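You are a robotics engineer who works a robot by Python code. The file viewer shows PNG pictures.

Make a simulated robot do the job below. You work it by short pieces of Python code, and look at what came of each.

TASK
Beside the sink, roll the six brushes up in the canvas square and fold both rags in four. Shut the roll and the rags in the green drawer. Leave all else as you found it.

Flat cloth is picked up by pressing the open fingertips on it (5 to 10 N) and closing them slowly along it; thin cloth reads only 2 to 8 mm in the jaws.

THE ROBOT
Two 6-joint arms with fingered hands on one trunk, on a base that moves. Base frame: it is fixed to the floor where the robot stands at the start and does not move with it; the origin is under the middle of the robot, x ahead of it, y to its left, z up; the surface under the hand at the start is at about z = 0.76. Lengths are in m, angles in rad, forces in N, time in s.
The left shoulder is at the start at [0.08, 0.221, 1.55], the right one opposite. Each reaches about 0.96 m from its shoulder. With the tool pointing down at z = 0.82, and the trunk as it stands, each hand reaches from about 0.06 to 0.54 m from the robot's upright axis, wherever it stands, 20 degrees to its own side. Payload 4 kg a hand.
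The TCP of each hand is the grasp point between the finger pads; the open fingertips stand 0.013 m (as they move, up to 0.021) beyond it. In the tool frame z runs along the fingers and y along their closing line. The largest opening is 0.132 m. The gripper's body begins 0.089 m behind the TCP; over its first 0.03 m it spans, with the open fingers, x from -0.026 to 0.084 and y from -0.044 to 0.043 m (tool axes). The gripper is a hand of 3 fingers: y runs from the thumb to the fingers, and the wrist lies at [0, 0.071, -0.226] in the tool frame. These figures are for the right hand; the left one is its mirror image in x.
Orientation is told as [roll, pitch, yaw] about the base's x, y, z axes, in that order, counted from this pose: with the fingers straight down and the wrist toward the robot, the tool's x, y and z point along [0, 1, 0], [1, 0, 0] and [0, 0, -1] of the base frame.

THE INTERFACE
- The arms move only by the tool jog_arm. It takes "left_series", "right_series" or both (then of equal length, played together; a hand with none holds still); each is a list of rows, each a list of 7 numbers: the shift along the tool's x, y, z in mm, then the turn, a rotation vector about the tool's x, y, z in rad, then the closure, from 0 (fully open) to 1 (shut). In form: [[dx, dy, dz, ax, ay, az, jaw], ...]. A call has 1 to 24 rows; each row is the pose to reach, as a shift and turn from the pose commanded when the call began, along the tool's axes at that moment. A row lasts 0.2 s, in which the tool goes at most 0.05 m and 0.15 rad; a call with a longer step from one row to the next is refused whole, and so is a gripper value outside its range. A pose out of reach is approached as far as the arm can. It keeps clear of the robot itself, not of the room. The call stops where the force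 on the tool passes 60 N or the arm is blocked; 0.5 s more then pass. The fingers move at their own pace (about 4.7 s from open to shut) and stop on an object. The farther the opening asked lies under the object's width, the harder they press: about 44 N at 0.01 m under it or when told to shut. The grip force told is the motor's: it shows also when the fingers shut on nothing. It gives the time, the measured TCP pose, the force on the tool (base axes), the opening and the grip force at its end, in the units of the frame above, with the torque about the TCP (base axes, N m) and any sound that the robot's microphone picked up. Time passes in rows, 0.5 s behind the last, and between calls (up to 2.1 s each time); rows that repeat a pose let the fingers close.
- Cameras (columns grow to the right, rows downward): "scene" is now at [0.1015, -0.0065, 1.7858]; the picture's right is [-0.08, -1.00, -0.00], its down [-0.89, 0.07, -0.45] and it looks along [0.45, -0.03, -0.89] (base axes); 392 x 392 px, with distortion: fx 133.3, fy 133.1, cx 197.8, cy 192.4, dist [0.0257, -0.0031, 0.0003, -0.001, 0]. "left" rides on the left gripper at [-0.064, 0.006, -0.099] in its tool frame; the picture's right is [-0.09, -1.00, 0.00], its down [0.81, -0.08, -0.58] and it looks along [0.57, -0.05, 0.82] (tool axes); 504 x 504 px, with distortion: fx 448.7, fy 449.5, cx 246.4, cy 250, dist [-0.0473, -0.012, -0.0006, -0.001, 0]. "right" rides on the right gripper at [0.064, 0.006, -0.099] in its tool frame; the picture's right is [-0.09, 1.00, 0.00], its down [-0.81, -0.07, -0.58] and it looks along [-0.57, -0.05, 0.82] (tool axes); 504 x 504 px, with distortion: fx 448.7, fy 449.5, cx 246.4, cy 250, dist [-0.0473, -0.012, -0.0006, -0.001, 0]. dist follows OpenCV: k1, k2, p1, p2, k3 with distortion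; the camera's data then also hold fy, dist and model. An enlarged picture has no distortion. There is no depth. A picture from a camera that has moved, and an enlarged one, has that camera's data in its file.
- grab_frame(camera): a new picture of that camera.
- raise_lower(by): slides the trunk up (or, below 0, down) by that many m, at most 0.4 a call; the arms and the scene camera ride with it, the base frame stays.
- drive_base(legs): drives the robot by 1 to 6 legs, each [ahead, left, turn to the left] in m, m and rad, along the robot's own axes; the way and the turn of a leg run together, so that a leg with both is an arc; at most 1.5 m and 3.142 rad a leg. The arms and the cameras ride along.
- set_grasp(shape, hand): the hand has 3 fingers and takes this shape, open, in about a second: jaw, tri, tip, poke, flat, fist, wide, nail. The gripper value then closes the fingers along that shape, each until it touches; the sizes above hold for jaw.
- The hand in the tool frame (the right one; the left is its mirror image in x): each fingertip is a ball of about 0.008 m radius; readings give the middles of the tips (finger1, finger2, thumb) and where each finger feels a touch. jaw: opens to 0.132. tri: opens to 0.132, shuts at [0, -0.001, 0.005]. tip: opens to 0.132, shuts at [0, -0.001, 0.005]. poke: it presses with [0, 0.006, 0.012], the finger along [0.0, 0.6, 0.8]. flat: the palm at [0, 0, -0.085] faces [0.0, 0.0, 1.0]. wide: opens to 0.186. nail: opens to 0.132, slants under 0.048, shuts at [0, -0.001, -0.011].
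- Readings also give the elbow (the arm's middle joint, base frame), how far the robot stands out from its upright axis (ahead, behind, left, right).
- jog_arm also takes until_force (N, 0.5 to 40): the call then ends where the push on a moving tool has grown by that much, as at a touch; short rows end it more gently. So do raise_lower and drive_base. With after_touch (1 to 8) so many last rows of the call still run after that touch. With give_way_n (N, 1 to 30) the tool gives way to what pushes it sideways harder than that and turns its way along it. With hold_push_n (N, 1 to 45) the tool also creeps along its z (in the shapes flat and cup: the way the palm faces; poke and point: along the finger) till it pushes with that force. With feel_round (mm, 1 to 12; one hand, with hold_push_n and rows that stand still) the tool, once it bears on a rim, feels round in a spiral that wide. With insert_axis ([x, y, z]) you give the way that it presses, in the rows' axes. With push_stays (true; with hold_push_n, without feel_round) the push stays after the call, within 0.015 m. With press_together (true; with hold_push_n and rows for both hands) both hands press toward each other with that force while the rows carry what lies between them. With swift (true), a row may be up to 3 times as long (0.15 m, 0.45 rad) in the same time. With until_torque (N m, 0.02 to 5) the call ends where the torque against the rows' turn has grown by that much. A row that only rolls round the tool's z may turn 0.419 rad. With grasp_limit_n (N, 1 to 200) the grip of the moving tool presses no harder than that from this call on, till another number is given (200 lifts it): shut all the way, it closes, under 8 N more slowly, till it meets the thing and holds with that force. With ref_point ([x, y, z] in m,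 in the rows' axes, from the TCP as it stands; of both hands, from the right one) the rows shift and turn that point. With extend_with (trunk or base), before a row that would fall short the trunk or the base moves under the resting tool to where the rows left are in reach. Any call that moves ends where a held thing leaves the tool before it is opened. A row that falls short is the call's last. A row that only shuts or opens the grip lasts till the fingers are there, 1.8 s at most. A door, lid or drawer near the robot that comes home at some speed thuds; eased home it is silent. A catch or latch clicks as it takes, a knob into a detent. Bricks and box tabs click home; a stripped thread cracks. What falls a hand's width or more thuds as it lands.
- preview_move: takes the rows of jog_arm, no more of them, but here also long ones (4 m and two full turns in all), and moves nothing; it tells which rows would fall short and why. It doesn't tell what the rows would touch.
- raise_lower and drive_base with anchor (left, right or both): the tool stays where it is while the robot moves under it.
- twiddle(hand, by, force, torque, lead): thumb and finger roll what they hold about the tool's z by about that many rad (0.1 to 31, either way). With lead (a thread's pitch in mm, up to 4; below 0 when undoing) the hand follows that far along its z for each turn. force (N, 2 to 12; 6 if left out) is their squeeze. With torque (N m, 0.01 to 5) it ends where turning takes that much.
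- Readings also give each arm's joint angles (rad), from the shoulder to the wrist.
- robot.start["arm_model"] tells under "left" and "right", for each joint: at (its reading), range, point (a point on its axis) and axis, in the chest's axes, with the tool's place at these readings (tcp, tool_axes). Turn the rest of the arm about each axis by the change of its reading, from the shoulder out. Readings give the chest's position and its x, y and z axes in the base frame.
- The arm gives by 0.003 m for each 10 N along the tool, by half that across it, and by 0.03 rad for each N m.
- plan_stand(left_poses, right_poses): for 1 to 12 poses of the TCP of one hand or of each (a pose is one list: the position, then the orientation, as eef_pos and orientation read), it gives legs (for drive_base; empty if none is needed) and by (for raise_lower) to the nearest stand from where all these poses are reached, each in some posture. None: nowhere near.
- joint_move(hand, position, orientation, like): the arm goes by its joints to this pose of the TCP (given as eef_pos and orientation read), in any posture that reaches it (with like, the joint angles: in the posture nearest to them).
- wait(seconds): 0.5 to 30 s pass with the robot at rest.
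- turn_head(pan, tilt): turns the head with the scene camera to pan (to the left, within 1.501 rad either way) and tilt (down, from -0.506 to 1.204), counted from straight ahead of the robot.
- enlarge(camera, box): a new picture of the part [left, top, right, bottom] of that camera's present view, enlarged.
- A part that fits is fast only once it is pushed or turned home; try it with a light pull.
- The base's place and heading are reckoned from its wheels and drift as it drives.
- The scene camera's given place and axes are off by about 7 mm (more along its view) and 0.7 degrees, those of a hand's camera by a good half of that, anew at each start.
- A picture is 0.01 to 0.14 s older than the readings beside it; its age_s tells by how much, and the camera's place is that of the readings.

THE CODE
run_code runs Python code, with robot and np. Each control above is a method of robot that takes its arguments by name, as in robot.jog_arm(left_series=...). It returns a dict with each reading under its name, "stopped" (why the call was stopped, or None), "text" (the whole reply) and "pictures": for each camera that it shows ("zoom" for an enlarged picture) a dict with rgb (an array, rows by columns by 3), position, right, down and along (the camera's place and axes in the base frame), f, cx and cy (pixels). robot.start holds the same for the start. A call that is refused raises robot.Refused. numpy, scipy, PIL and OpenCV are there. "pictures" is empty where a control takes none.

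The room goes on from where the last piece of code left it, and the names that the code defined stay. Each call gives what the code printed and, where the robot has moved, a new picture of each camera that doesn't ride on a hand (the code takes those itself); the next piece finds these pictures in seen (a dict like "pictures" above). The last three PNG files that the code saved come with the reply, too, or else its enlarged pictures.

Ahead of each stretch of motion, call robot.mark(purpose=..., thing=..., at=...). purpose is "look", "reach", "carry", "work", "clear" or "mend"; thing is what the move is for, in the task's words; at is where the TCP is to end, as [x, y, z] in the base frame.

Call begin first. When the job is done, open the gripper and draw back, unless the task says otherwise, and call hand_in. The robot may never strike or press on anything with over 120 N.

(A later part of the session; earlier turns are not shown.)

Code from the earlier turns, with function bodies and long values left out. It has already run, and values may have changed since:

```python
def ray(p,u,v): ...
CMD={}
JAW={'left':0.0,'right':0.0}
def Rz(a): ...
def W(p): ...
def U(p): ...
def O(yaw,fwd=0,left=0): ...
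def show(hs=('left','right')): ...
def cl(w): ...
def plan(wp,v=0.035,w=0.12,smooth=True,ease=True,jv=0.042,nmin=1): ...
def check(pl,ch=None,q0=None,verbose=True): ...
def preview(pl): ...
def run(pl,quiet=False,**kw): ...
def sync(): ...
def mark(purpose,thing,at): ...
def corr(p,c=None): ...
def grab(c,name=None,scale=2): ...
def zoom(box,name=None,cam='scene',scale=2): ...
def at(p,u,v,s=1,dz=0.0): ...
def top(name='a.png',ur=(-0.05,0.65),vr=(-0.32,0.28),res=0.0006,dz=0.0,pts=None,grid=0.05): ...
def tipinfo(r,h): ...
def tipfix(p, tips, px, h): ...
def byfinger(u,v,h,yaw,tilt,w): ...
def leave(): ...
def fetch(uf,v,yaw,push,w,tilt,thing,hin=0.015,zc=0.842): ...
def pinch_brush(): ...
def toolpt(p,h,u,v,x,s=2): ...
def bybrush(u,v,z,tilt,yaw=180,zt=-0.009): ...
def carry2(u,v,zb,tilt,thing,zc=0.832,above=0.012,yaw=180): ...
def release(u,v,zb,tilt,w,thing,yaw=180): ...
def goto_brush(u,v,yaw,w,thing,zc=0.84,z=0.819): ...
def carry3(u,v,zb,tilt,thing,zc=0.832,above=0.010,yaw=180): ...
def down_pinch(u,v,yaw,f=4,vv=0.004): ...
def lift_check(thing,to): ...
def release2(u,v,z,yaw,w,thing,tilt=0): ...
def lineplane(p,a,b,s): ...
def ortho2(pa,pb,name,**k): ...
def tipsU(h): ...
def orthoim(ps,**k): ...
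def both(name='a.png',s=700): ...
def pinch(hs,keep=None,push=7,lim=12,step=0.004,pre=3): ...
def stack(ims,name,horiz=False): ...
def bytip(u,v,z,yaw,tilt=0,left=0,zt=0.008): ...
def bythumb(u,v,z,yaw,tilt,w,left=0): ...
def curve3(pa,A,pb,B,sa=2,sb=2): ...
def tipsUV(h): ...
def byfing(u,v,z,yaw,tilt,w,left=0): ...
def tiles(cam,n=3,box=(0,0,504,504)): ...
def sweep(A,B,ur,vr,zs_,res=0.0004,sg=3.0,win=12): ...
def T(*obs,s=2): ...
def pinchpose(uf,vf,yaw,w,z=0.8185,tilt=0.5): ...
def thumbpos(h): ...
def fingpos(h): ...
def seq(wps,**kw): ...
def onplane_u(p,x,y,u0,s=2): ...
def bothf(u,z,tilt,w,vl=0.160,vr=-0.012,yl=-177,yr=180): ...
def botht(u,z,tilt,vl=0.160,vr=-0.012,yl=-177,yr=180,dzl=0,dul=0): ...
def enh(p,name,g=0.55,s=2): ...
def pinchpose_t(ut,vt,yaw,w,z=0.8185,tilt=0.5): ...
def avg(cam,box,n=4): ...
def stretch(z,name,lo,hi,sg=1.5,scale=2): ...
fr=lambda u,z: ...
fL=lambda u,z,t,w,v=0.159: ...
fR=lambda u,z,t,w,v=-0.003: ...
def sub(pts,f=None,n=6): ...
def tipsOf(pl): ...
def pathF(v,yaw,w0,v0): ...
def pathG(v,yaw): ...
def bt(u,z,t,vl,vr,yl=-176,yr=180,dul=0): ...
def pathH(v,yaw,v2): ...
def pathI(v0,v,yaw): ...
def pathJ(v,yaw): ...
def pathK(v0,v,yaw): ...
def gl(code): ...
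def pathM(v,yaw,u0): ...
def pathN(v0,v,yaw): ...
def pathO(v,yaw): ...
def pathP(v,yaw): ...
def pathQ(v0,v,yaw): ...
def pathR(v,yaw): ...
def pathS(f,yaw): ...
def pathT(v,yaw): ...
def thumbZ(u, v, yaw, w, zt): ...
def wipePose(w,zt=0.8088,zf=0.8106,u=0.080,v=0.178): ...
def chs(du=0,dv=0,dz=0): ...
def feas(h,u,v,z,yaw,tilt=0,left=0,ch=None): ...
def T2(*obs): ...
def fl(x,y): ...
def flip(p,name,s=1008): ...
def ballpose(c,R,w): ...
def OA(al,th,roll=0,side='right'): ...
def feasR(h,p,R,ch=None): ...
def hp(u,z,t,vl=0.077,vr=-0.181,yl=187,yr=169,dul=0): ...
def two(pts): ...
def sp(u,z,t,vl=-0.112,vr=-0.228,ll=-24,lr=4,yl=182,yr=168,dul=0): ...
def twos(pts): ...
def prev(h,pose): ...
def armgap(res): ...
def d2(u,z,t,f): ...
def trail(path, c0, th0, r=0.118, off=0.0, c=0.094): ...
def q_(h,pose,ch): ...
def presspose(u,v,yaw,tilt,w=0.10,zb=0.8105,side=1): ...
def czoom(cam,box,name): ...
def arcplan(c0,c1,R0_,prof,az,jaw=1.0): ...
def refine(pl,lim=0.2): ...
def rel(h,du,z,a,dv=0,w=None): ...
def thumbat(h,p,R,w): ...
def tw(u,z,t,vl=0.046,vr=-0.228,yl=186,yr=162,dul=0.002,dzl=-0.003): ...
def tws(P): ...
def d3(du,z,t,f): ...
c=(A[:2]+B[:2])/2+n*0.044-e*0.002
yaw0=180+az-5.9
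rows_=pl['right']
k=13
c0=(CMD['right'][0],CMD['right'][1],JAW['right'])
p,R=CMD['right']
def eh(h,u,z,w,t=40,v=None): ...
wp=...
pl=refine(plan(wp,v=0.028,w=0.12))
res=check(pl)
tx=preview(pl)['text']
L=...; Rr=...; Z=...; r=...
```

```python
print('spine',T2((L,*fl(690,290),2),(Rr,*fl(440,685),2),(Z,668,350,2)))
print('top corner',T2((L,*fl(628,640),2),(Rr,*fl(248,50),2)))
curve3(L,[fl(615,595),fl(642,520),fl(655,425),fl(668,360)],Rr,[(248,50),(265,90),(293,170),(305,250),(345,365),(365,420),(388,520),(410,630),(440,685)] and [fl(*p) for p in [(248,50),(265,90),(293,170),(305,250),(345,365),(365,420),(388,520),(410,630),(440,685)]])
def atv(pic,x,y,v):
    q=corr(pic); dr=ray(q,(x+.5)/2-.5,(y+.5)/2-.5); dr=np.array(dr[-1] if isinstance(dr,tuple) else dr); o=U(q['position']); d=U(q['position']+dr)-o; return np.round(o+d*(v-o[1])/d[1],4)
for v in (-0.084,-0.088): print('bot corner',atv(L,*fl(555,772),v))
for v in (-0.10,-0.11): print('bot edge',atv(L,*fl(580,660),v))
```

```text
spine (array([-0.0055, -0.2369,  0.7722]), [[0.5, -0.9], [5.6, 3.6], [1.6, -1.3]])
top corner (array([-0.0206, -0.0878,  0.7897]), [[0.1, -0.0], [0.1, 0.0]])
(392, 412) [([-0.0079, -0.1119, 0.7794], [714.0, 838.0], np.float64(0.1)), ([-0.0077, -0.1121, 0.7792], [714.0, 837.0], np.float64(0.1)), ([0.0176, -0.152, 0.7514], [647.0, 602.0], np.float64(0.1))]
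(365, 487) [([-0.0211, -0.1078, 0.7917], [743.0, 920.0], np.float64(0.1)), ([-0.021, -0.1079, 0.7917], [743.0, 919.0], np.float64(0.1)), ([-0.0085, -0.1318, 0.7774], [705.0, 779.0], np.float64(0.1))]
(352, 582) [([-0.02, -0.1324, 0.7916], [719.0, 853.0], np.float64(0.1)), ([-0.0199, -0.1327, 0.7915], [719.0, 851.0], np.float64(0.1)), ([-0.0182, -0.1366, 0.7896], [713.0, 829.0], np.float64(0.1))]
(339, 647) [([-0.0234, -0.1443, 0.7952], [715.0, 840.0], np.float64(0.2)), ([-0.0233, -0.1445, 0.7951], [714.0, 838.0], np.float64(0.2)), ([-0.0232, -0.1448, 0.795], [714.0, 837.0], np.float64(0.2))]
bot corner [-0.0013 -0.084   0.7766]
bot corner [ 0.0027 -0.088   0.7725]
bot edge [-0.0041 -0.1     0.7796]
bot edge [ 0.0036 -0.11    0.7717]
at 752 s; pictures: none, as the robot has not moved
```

```python
VL,VR=-0.105,-0.219
wp={'left':[eh('left',-0.028,0.7555,0.084,v=VL-0.002),eh('left',0.0055,0.755,0.084,v=VL)],'right':[eh('right',-0.026,0.757,0.084,v=VR),eh('right',0.0035,0.757,0.084,v=VR)]}
pl=plan(wp,v=0.012,w=0.08); res=check(pl)
r=run(pl,until_force=7)
for h in ('left','right'): print(h,[np.round(t,4) for t in tipsU(h)])
L,Rr=grab('left'),grab('right'); flip(L,'a.png'); flip(Rr,'c.png')
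```

```text
left 6 rows; maxerr 0.0002 bad [] maxdq 0.04 minmargin 0.42 qend [-1.27 -0.26  0.    1.64 -1.5  -1.11 -1.12] elbow zmin 1.01
right 6 rows; maxerr 0.0001 bad [] maxdq 0.08 minmargin 0.30 qend [-0.14 -0.75  0.    1.95 -2.11 -0.34 -0.82] elbow zmin 1.08
min wrist dist 0.168
left joints allow a turn about the tool's z of: [1.047, -4.712] | right joints allow a turn about the tool's z of: [3.316, 0.0]
left uvz [ 0.0411 -0.0974  0.7893] rpy [  23.2   38.9 -170.7] F [1.2, 0.7, 0.0] w 0.0838 g 0.1 q [-1.285, -0.258, 0.0, 1.642, -1.497, -1.126, -1.117]
right uvz [ 0.0383 -0.2303  0.7916] rpy [ -9.8  39.  163.4] F [-1.7, 2.2, 0.4] w 0.0848 g 0.2 q [-0.15, -0.756, 0.0, 1.951, -2.11, -0.347, -0.812]
t 755.5 stopped None chest [0.0176, -0.1388, 1.3797]
left [array([ 0.0071, -0.0931,  0.7499]), array([ 0.0046, -0.1167,  0.7578]), array([ 0.0833, -0.0917,  0.8189])]
right [array([ 0.0015, -0.2307,  0.7546]), array([ 0.0067, -0.2078,  0.7577]), array([ 0.0789, -0.2415,  0.8208])]
at 756 s; pictures: scene, a.png, c.png
```

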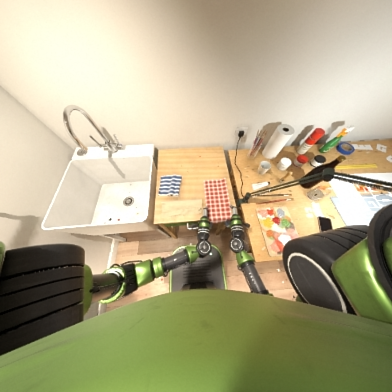

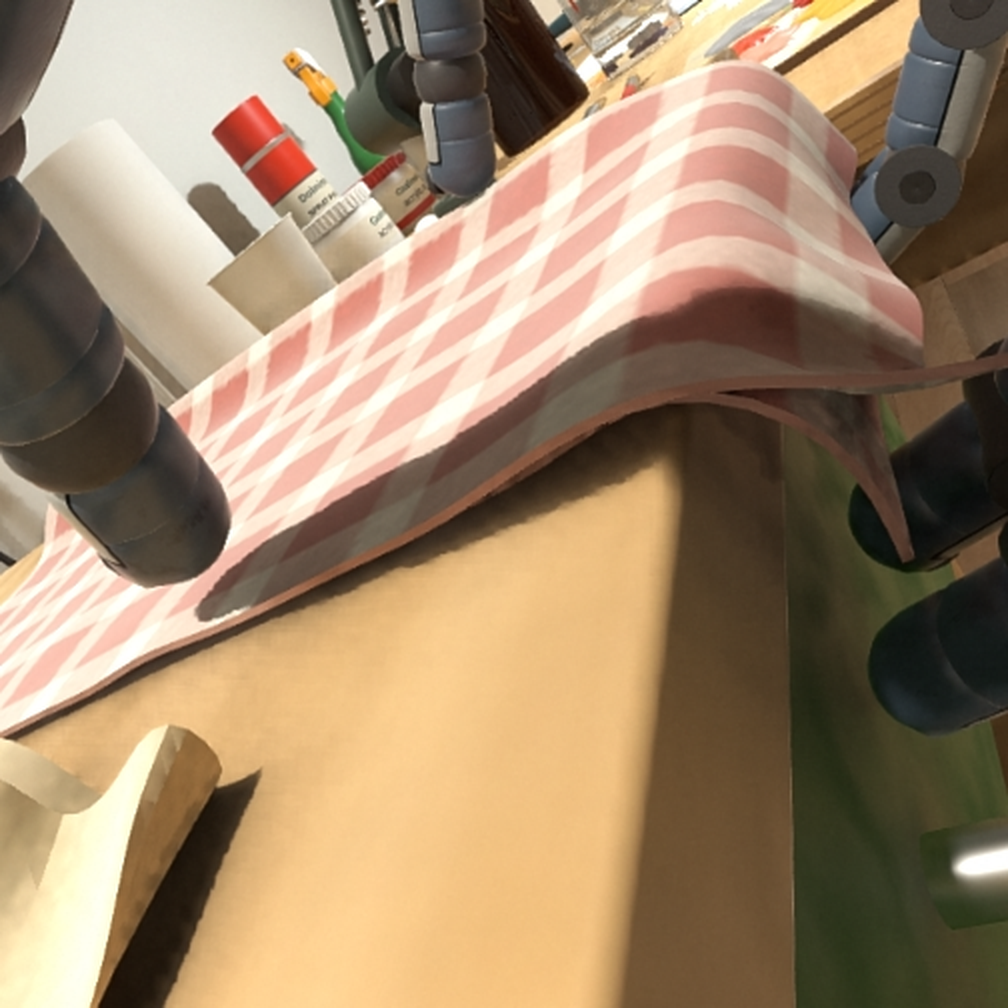

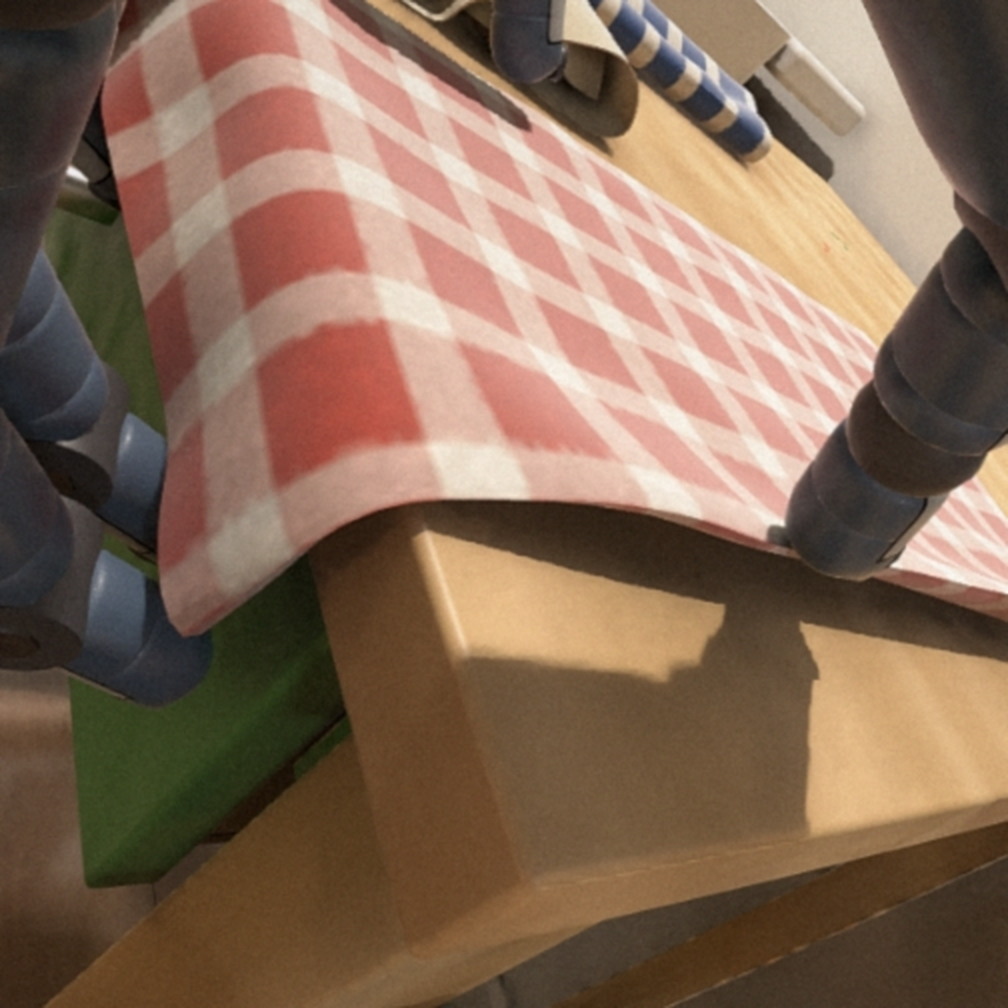

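```python
wp={'left':[eh('left',0.0045,0.765,0.08,v=VL),eh('left',-0.002,0.774,0.07,v=VL),eh('left',-0.007,0.786,0.055,v=VL),eh('left',-0.007,0.799,0.036,v=VL)],
    'right':[eh('right',0.002,0.766,0.08,v=VR),eh('right',-0.001,0.776,0.07,v=VR),eh('right',-0.004,0.787,0.055,v=VR),eh('right',-0.004,0.799,0.036,v=VR)]}
pl=plan(wp,v=0.007,w=0.08); res=check(pl)
r=run(pl,until_force=8)
for h in ('left','right'): print(h,[np.round(t,4) for t in tipsU(h)])
L,Rr=grab('left'),grab('right'); flip(L,'a.png'); flip(Rr,'c.png')
```

```text
left 11 rows; maxerr 0.0001 bad [] maxdq 0.02 minmargin 0.48 qend [-1.39 -0.29  0.    1.75 -1.45 -1.23 -1.19] elbow zmin 1.01
right 11 rows; maxerr 0.0002 bad [] maxdq 0.04 minmargin 0.31 qend [-0.31 -0.84  0.    2.06 -1.87 -0.47 -1.01] elbow zmin 1.08
min wrist dist 0.165
left joints allow a turn about the tool's z of: [1.047, -4.712] | right joints allow a turn about the tool's z of: [3.316, 0.0] | stopped in row 3 (right hand): the held thing left the tool; the commanded pose is now the measured one
left uvz [ 0.035  -0.0979  0.8013] rpy [  23.2   38.9 -170.7] F [1.0, 1.1, 0.4] w 0.0742 g 0.2 q [-1.307, -0.271, 0.0, 1.688, -1.48, -1.15, -1.152]
right uvz [ 0.0333 -0.2298  0.8027] rpy [ -9.8  39.  163.5] F [-1.3, 2.3, -0.1] w 0.0736 g 0.1 q [-0.168, -0.782, 0.0, 1.993, -2.044, -0.354, -0.878]
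t 756.6 stopped stopped in row 3 (right hand): the held thing left the tool; the commanded pose is now the measured one chest [0.0175, -0.1388, 1.3797]
left [array([ 0.005 , -0.0927,  0.7652]), array([ 0.0021, -0.1168,  0.773 ]), array([ 0.0735, -0.0933,  0.8275])]
right [array([ 0.0017, -0.2319,  0.7699]), array([ 0.0045, -0.2082,  0.773 ]), array([ 0.0702, -0.2402,  0.8282])]
at 757 s; pictures: scene, a.png, c.png
```

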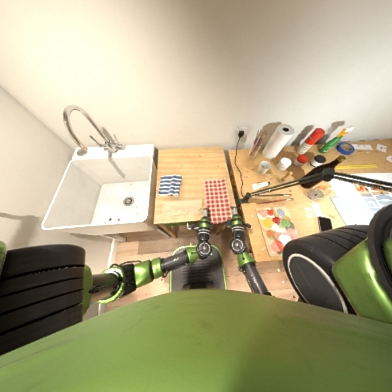

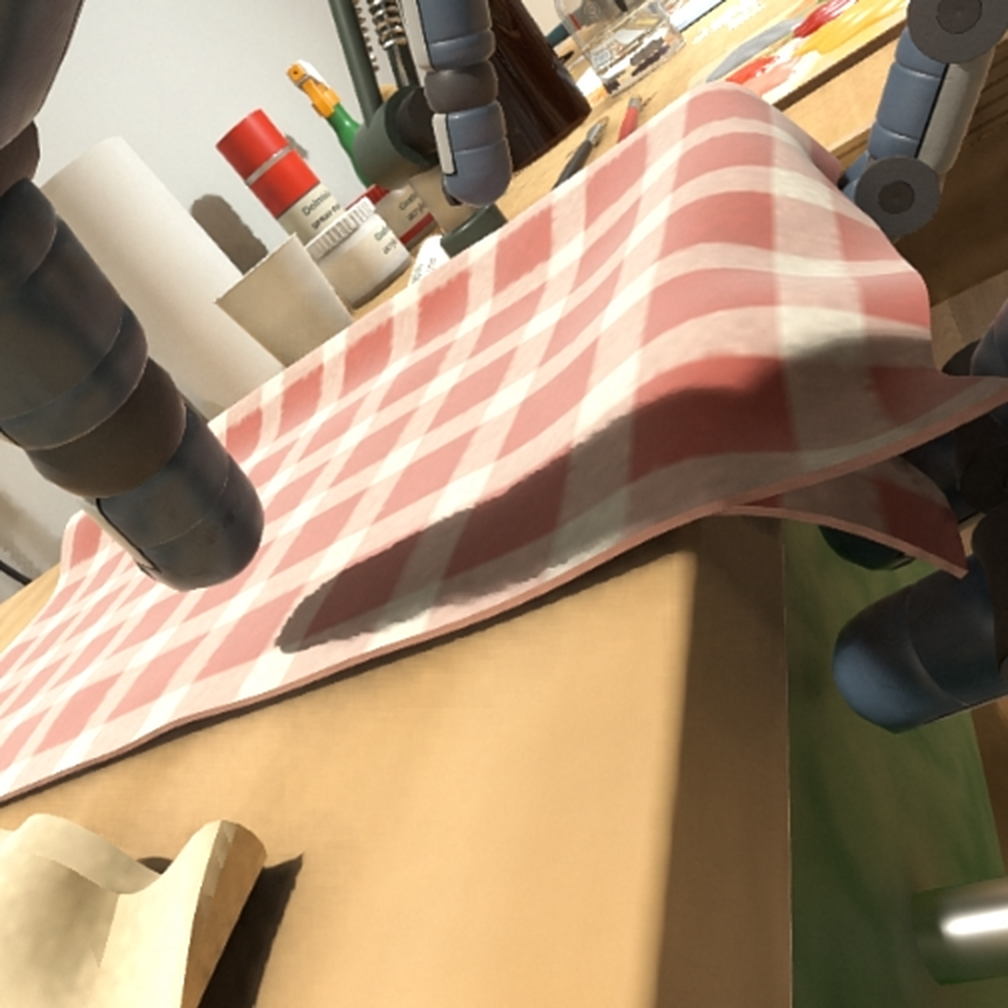

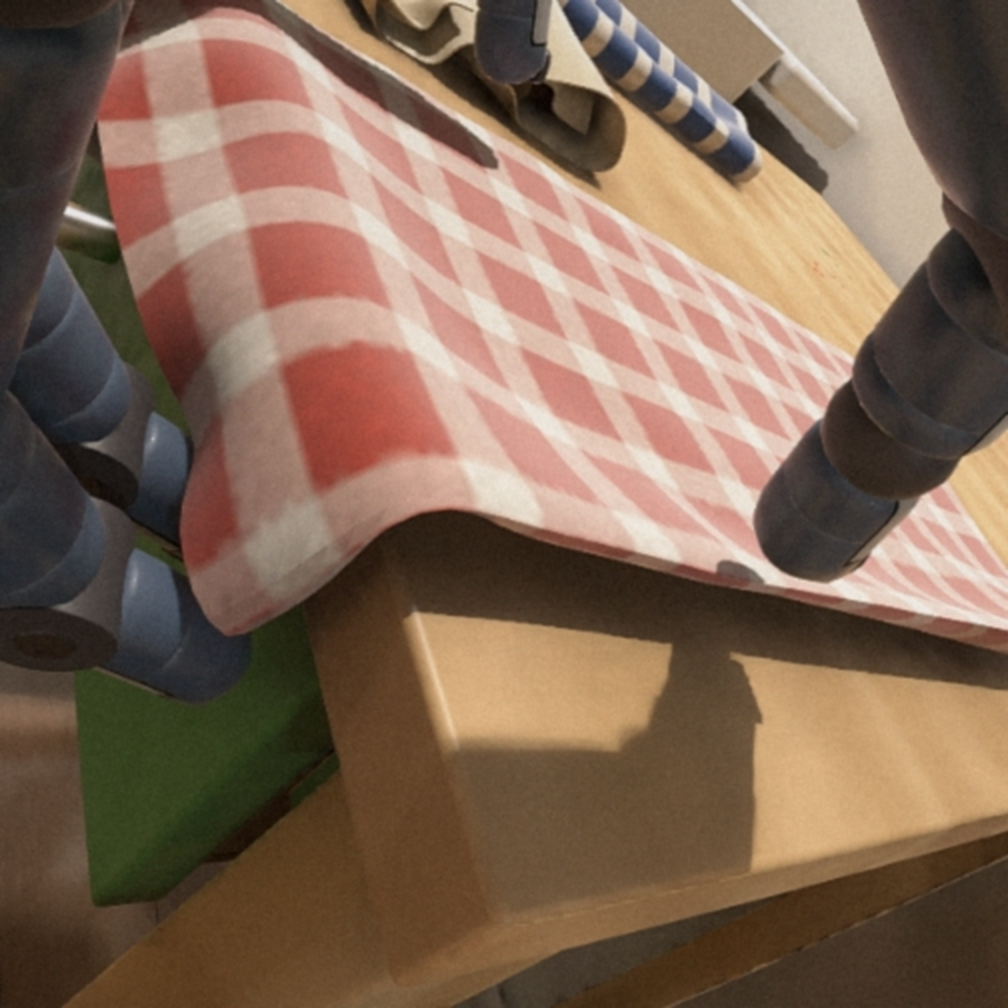

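```python
sync()
wp={'left':[eh('left',-0.001,0.777,0.066,v=VL),eh('left',-0.003,0.788,0.052,v=VL),eh('left',-0.003,0.799,0.038,v=VL)],
    'right':[eh('right',-0.007,0.776,0.066,v=VR),eh('right',-0.014,0.786,0.052,v=VR),eh('right',-0.015,0.798,0.038,v=VR)]}
pl=plan(wp,v=0.007,w=0.08); res=check(pl)
r=run(pl)
for h in ('left','right'): print(h,[np.round(t,4) for t in tipsU(h)])
L,Rr=grab('left'),grab('right'); flip(L,'a.png'); flip(Rr,'c.png')
```

```text
left 12 rows; maxerr 0.0000 bad [] maxdq 0.01 minmargin 0.50 qend [-1.37 -0.29  0.    1.75 -1.45 -1.21 -1.2 ] elbow zmin 1.01
right 12 rows; maxerr 0.0002 bad [] maxdq 0.03 minmargin 0.29 qend [-0.37 -0.87  0.    2.06 -1.85 -0.54 -1.01] elbow zmin 1.09
min wrist dist 0.165
left joints allow a turn about the tool's z of: [1.047, -4.712] | right joints allow a turn about the tool's z of: [3.316, 0.0]
left uvz [ 0.0158 -0.1002  0.8192] rpy [  23.2   38.9 -170.7] F [0.5, 0.7, 0.1] w 0.0387 g 0.1 q [-1.379, -0.286, 0.0, 1.754, -1.452, -1.225, -1.197]
right uvz [ 0.002  -0.2254  0.8189] rpy [ -9.8  39.  163.4] F [-0.9, 2.8, 0.5] w 0.0394 g 0.0 q [-0.408, -0.873, 0.0, 2.063, -1.831, -0.571, -1.016]
t 761.4 stopped None chest [0.0175, -0.139, 1.3797]
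left [array([-7.000e-04, -9.360e-02,  7.946e-01]), array([-0.0026, -0.1165,  0.802 ]), array([ 0.0397, -0.0981,  0.8333])]
right [array([-0.0168, -0.2314,  0.7965]), array([-0.0131, -0.2081,  0.7998]), array([ 0.0252, -0.2317,  0.8337])]
at 761 s; pictures: scene, a.png, c.png
```

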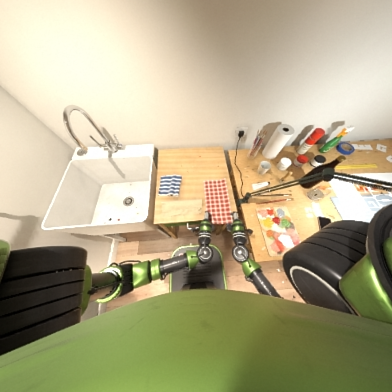

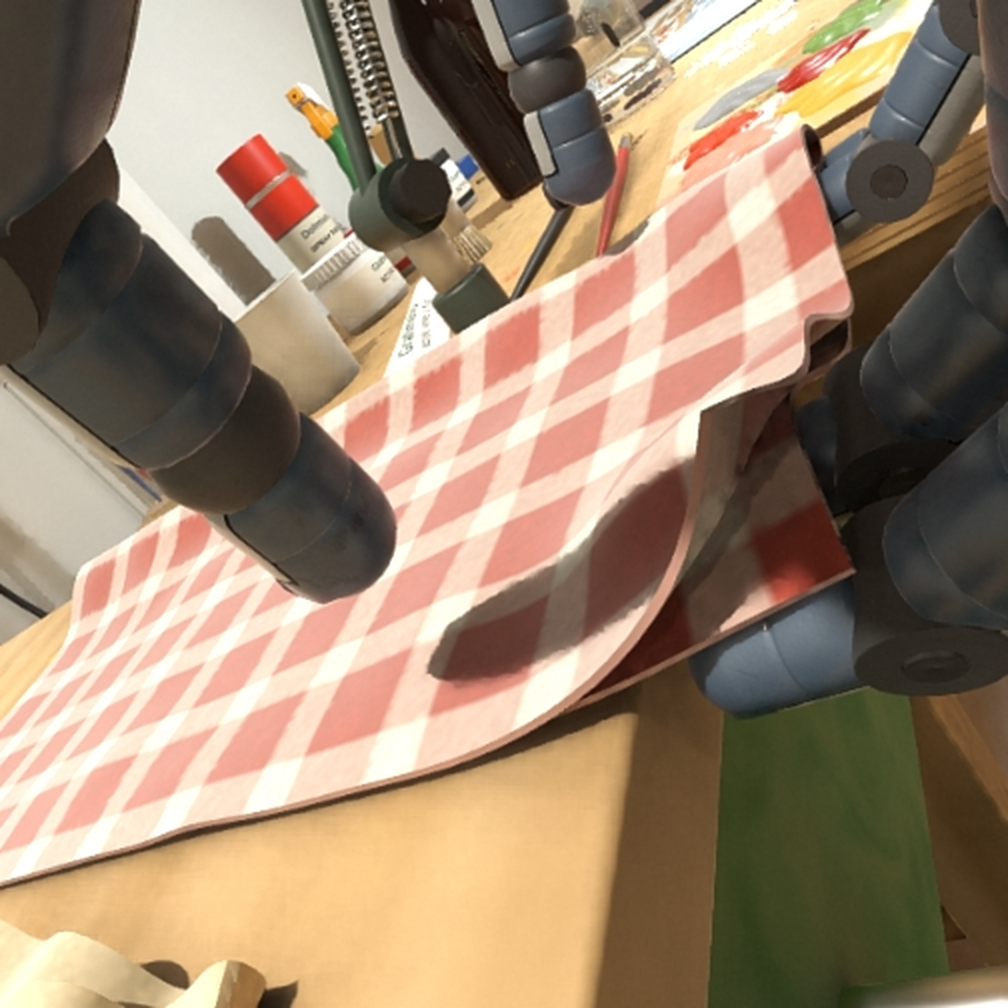

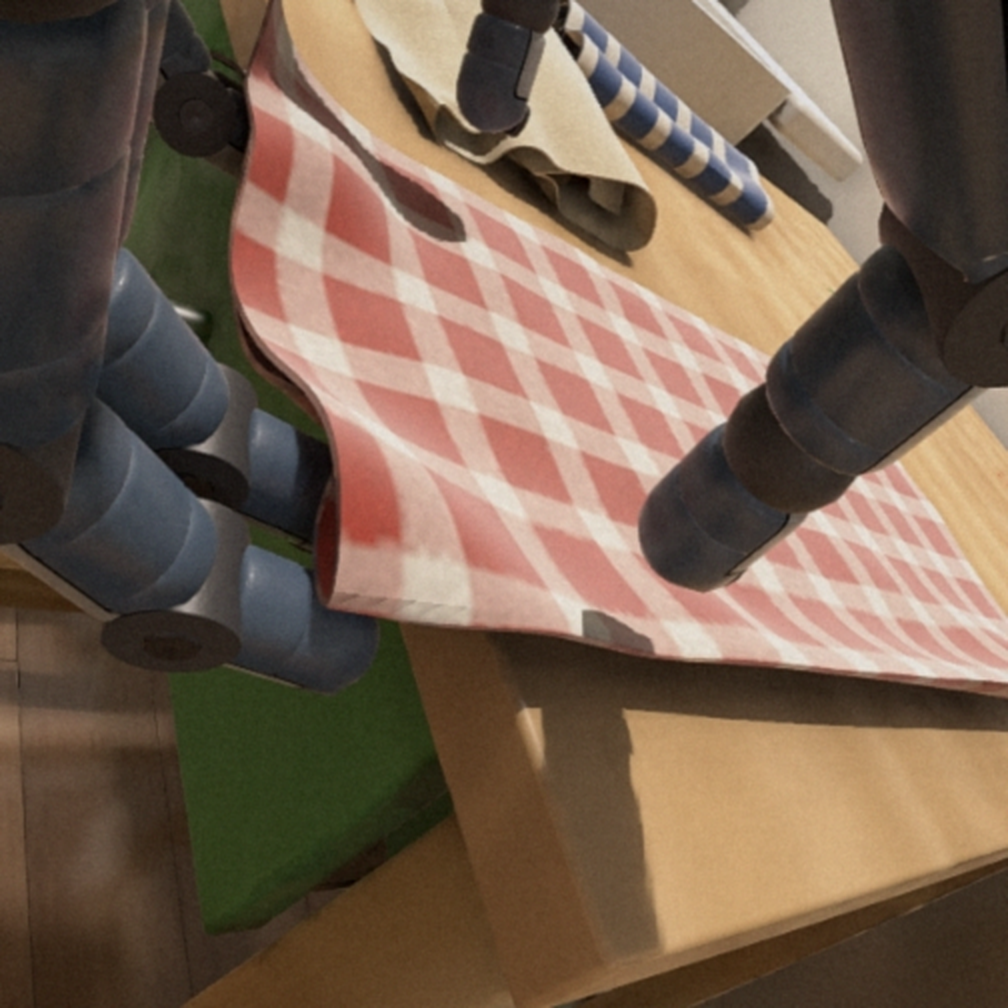

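```python
wp={'left':[eh('left',-0.003,0.802,0.03,v=VL)],'right':[eh('right',-0.002,0.799,0.03,v=VR)]}
pl=plan(wp,v=0.007,w=0.08); r=run(pl,quiet=True)
L,Rr=grab('left'),grab('right'); flip(L,'a.png'); flip(Rr,'c.png')
```

```text
left joints allow a turn about the tool's z of: [1.047, -4.712] | right joints allow a turn about the tool's z of: [3.316, 0.0]
at 762 s; pictures: scene, a.png, c.png
```

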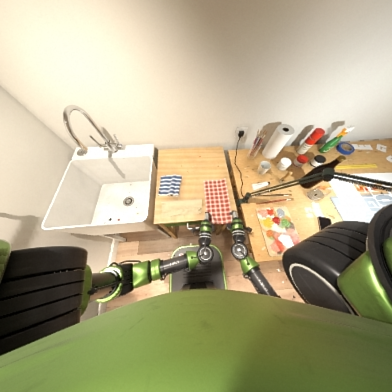

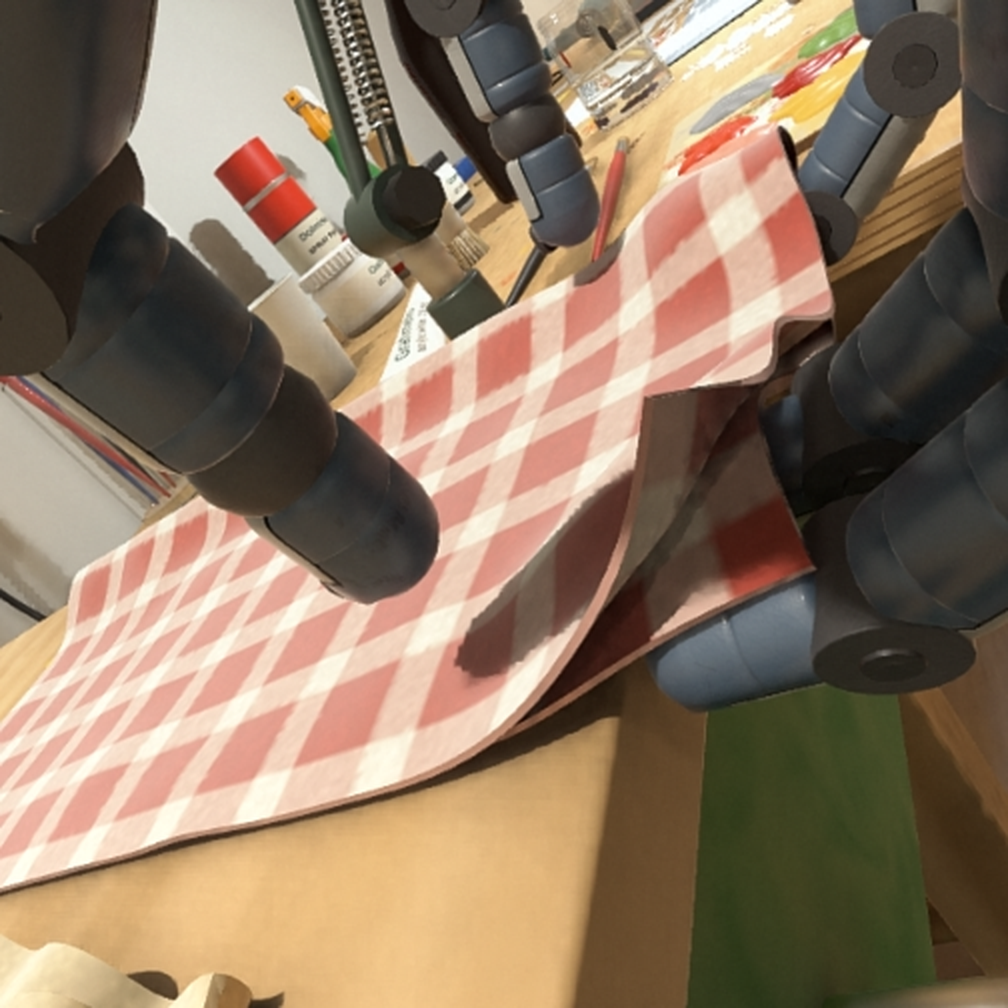

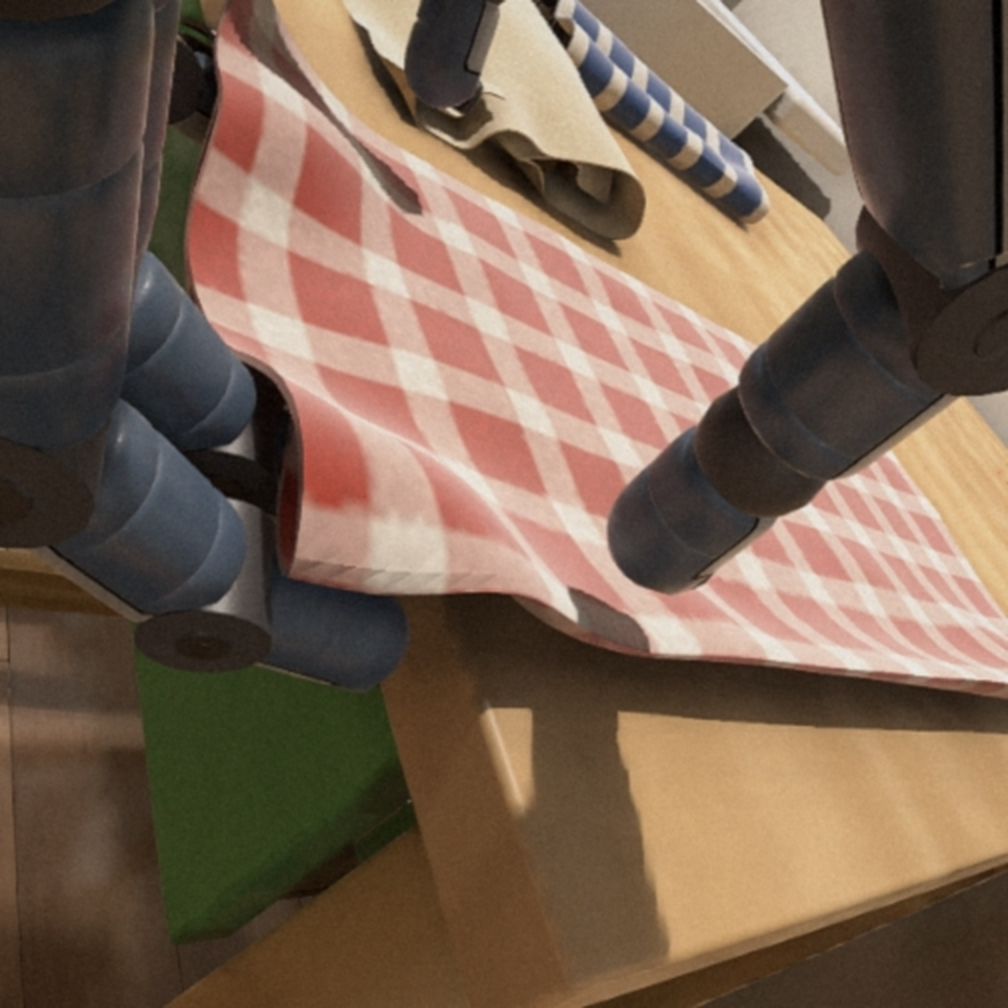

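```python
import inspect
print({h:(U(CMD[h][0]).round(4)) for h in CMD} if isinstance(CMD,dict) else CMD, JAW)
```

```text
{'left': array([ 0.0116, -0.1006,  0.82  ]), 'right': array([ 0.0119, -0.224 ,  0.8173])} {'left': 0.7727272727272727, 'right': 0.7727272727272727}
at 762 s; pictures: none, as the robot has not moved
```

```python
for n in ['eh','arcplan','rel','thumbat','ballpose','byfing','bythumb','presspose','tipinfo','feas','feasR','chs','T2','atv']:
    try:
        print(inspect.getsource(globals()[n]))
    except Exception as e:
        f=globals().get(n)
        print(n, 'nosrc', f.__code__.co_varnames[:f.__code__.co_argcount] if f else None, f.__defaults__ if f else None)
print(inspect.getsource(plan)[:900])
L,R_=grab('left'),grab('right'); flip(L,'a.png'); flip(R_,'b.png'); zs=top('c.png',ur=(-0.08,0.42))
show()
```

```text
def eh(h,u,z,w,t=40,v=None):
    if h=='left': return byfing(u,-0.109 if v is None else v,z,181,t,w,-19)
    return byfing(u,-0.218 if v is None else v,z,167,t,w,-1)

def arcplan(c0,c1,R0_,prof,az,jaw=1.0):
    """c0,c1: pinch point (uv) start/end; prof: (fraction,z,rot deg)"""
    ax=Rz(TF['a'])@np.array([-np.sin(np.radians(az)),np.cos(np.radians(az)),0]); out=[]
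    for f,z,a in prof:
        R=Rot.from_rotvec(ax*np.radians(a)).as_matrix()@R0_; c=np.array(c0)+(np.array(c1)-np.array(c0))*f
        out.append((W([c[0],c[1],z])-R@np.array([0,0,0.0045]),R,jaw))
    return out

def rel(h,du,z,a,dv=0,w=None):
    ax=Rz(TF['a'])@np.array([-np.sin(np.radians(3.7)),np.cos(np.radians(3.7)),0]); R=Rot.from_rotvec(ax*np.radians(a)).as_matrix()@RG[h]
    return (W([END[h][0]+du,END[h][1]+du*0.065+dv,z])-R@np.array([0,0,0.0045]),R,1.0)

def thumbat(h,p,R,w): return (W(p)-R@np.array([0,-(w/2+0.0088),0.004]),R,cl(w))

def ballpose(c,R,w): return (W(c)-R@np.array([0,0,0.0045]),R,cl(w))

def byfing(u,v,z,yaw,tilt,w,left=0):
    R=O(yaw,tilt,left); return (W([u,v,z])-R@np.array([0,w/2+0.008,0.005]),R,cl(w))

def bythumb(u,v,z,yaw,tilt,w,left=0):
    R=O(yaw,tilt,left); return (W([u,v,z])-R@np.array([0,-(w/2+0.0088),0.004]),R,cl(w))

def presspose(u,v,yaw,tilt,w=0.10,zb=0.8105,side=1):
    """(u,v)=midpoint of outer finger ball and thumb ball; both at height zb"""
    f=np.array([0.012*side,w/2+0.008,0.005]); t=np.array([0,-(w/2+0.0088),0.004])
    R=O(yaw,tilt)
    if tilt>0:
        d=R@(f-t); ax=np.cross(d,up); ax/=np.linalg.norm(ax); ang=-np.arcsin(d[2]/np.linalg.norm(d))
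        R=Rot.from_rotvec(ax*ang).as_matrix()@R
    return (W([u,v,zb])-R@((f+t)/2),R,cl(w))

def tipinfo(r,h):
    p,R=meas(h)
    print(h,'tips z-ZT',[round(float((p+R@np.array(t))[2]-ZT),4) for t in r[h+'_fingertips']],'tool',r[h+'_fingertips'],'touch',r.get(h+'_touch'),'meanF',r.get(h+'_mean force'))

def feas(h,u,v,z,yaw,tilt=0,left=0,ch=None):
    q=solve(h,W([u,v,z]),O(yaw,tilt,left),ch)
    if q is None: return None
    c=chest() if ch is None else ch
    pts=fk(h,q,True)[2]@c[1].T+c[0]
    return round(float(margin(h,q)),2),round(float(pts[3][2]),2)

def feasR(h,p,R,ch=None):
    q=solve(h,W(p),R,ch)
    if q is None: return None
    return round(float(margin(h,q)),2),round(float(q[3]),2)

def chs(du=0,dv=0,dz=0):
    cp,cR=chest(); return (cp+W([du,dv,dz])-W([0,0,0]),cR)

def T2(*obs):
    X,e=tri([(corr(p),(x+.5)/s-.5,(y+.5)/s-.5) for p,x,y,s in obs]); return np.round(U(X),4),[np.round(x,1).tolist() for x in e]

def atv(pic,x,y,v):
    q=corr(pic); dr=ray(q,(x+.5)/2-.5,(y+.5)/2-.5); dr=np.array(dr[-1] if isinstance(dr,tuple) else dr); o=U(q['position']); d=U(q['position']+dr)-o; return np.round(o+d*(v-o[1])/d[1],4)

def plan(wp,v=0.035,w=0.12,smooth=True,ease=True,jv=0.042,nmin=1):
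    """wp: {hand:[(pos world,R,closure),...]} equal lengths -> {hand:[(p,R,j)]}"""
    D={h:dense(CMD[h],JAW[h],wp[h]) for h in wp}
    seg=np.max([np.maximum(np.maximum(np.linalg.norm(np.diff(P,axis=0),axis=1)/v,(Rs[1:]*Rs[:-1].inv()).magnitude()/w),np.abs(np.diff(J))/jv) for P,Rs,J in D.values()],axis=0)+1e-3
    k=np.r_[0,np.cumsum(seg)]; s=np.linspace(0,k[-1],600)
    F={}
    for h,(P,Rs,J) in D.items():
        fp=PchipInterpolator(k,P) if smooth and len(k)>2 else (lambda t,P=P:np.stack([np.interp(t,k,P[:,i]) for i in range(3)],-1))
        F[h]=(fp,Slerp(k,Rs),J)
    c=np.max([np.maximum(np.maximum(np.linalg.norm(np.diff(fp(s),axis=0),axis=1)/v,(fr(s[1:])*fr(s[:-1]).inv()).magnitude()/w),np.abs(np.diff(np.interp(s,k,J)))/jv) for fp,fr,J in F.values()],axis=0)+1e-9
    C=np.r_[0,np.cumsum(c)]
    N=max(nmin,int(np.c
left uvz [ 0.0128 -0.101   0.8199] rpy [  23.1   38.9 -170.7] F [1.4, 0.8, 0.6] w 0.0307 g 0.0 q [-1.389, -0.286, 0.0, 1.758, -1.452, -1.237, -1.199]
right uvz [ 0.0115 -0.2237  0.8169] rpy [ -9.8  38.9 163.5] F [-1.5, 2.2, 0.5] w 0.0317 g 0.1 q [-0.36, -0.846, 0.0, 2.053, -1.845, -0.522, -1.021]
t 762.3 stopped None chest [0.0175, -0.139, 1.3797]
at 762 s; pictures: a.png, b.png, c.png
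```

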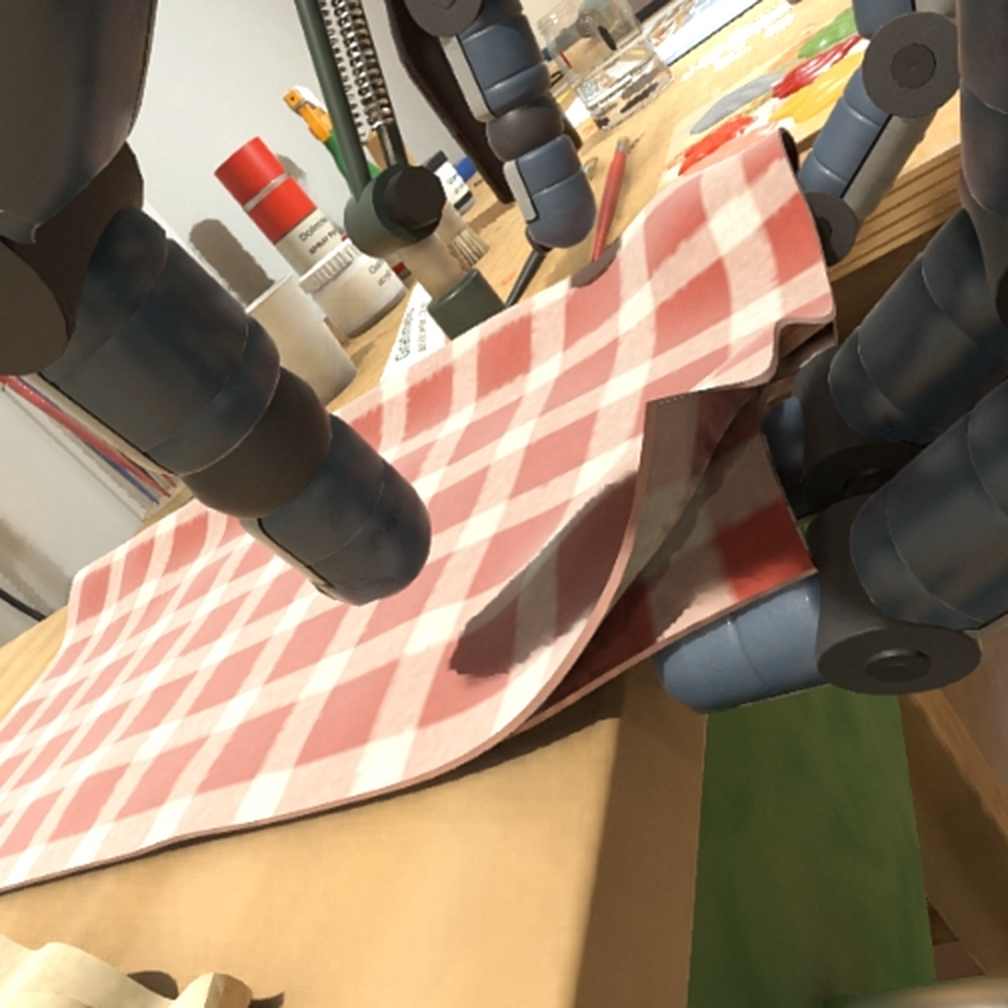

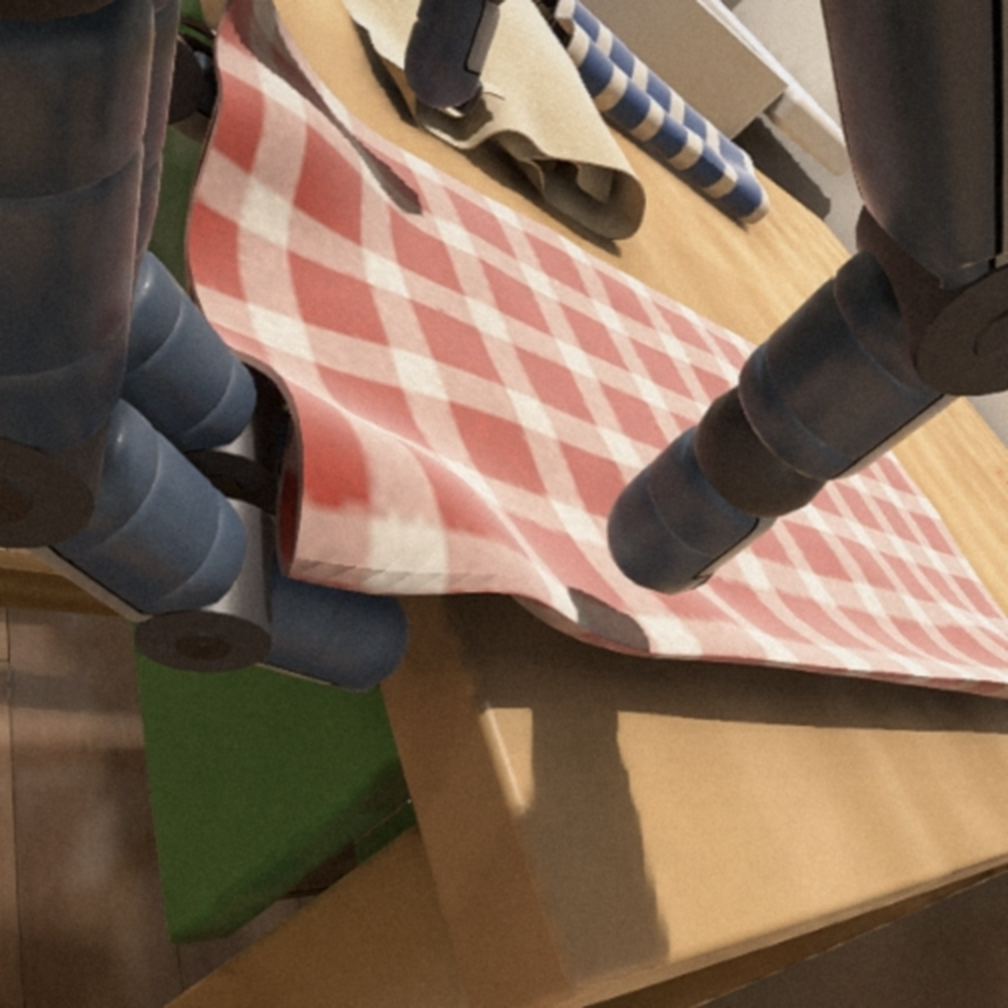

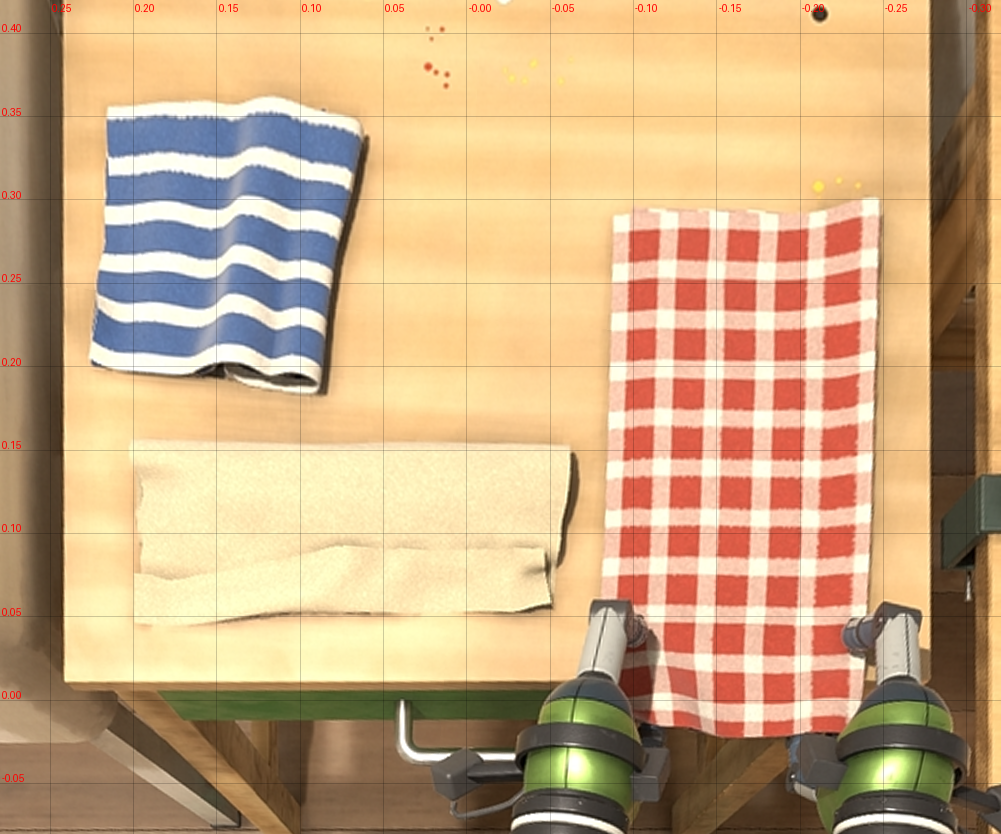

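```python
VV={'left':VL,'right':VR}; print(VV)
wp={h:[eh(h,-0.003,0.806,0.018,v=VV[h]),eh(h,-0.003,0.811,0.0,v=VV[h])] for h in VV}
pl=plan(wp); 
for h in pl: pl[h]=pl[h]+[pl[h][-1]]*2
check(pl)
mark('reach','red rag',wp['left'][-1][0])
r=run(pl,grasp_limit_n=14)
for h in VV: tipinfo(r,h)
L,R_=grab('left'),grab('right'); flip(L,'a.png'); flip(R_,'b.png'); zs=top('c.png',ur=(-0.08,0.42))
```

```text
{'left': -0.105, 'right': -0.219}
left 9 rows; maxerr 0.0000 bad [] maxdq 0.01 minmargin 0.44 qend [-1.43 -0.29  0.    1.75 -1.45 -1.27 -1.19] elbow zmin 1.01
right 9 rows; maxerr 0.0002 bad [] maxdq 0.03 minmargin 0.28 qend [-0.48 -0.87  0.    2.06 -1.77 -0.64 -1.06] elbow zmin 1.10
min wrist dist 0.158
left joints allow a turn about the tool's z of: [1.222, -4.538] | right joints allow a turn about the tool's z of: [3.316, 0.0]
left uvz [ 0.0013 -0.1028  0.8194] rpy [  23.2   38.9 -170.7] F [1.5, 0.0, 0.2] w 0.0 g 14.0 q [-1.433, -0.286, 0.0, 1.756, -1.449, -1.279, -1.192]
right uvz [-5.000e-04 -2.206e-01  8.198e-01] rpy [ -9.8  39.  163.5] F [-1.0, 3.9, 0.5] w 0.0 g 13.9 q [-0.536, -0.874, 0.0, 2.066, -1.745, -0.686, -1.063]
t 764.8 stopped None chest [0.0175, -0.1391, 1.3797]
left tips z-ZT [0.0079, 0.0141, 0.0205] tool [[-0.012, 0.0058, 0.0059], [0.0126, 0.0063, 0.0073], [-0.0002, -0.007, 0.0045]] touch None meanF [1.36, 0.47, 0.18]
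right tips z-ZT [0.0098, 0.0141, 0.0206] tool [[0.0117, 0.0052, 0.0068], [-0.012, 0.0049, 0.0055], [-0.0005, -0.0072, 0.0049]] touch None meanF [-0.79, 3.09, 0.22]
at 765 s; pictures: scene, a.png, b.png, c.png
```

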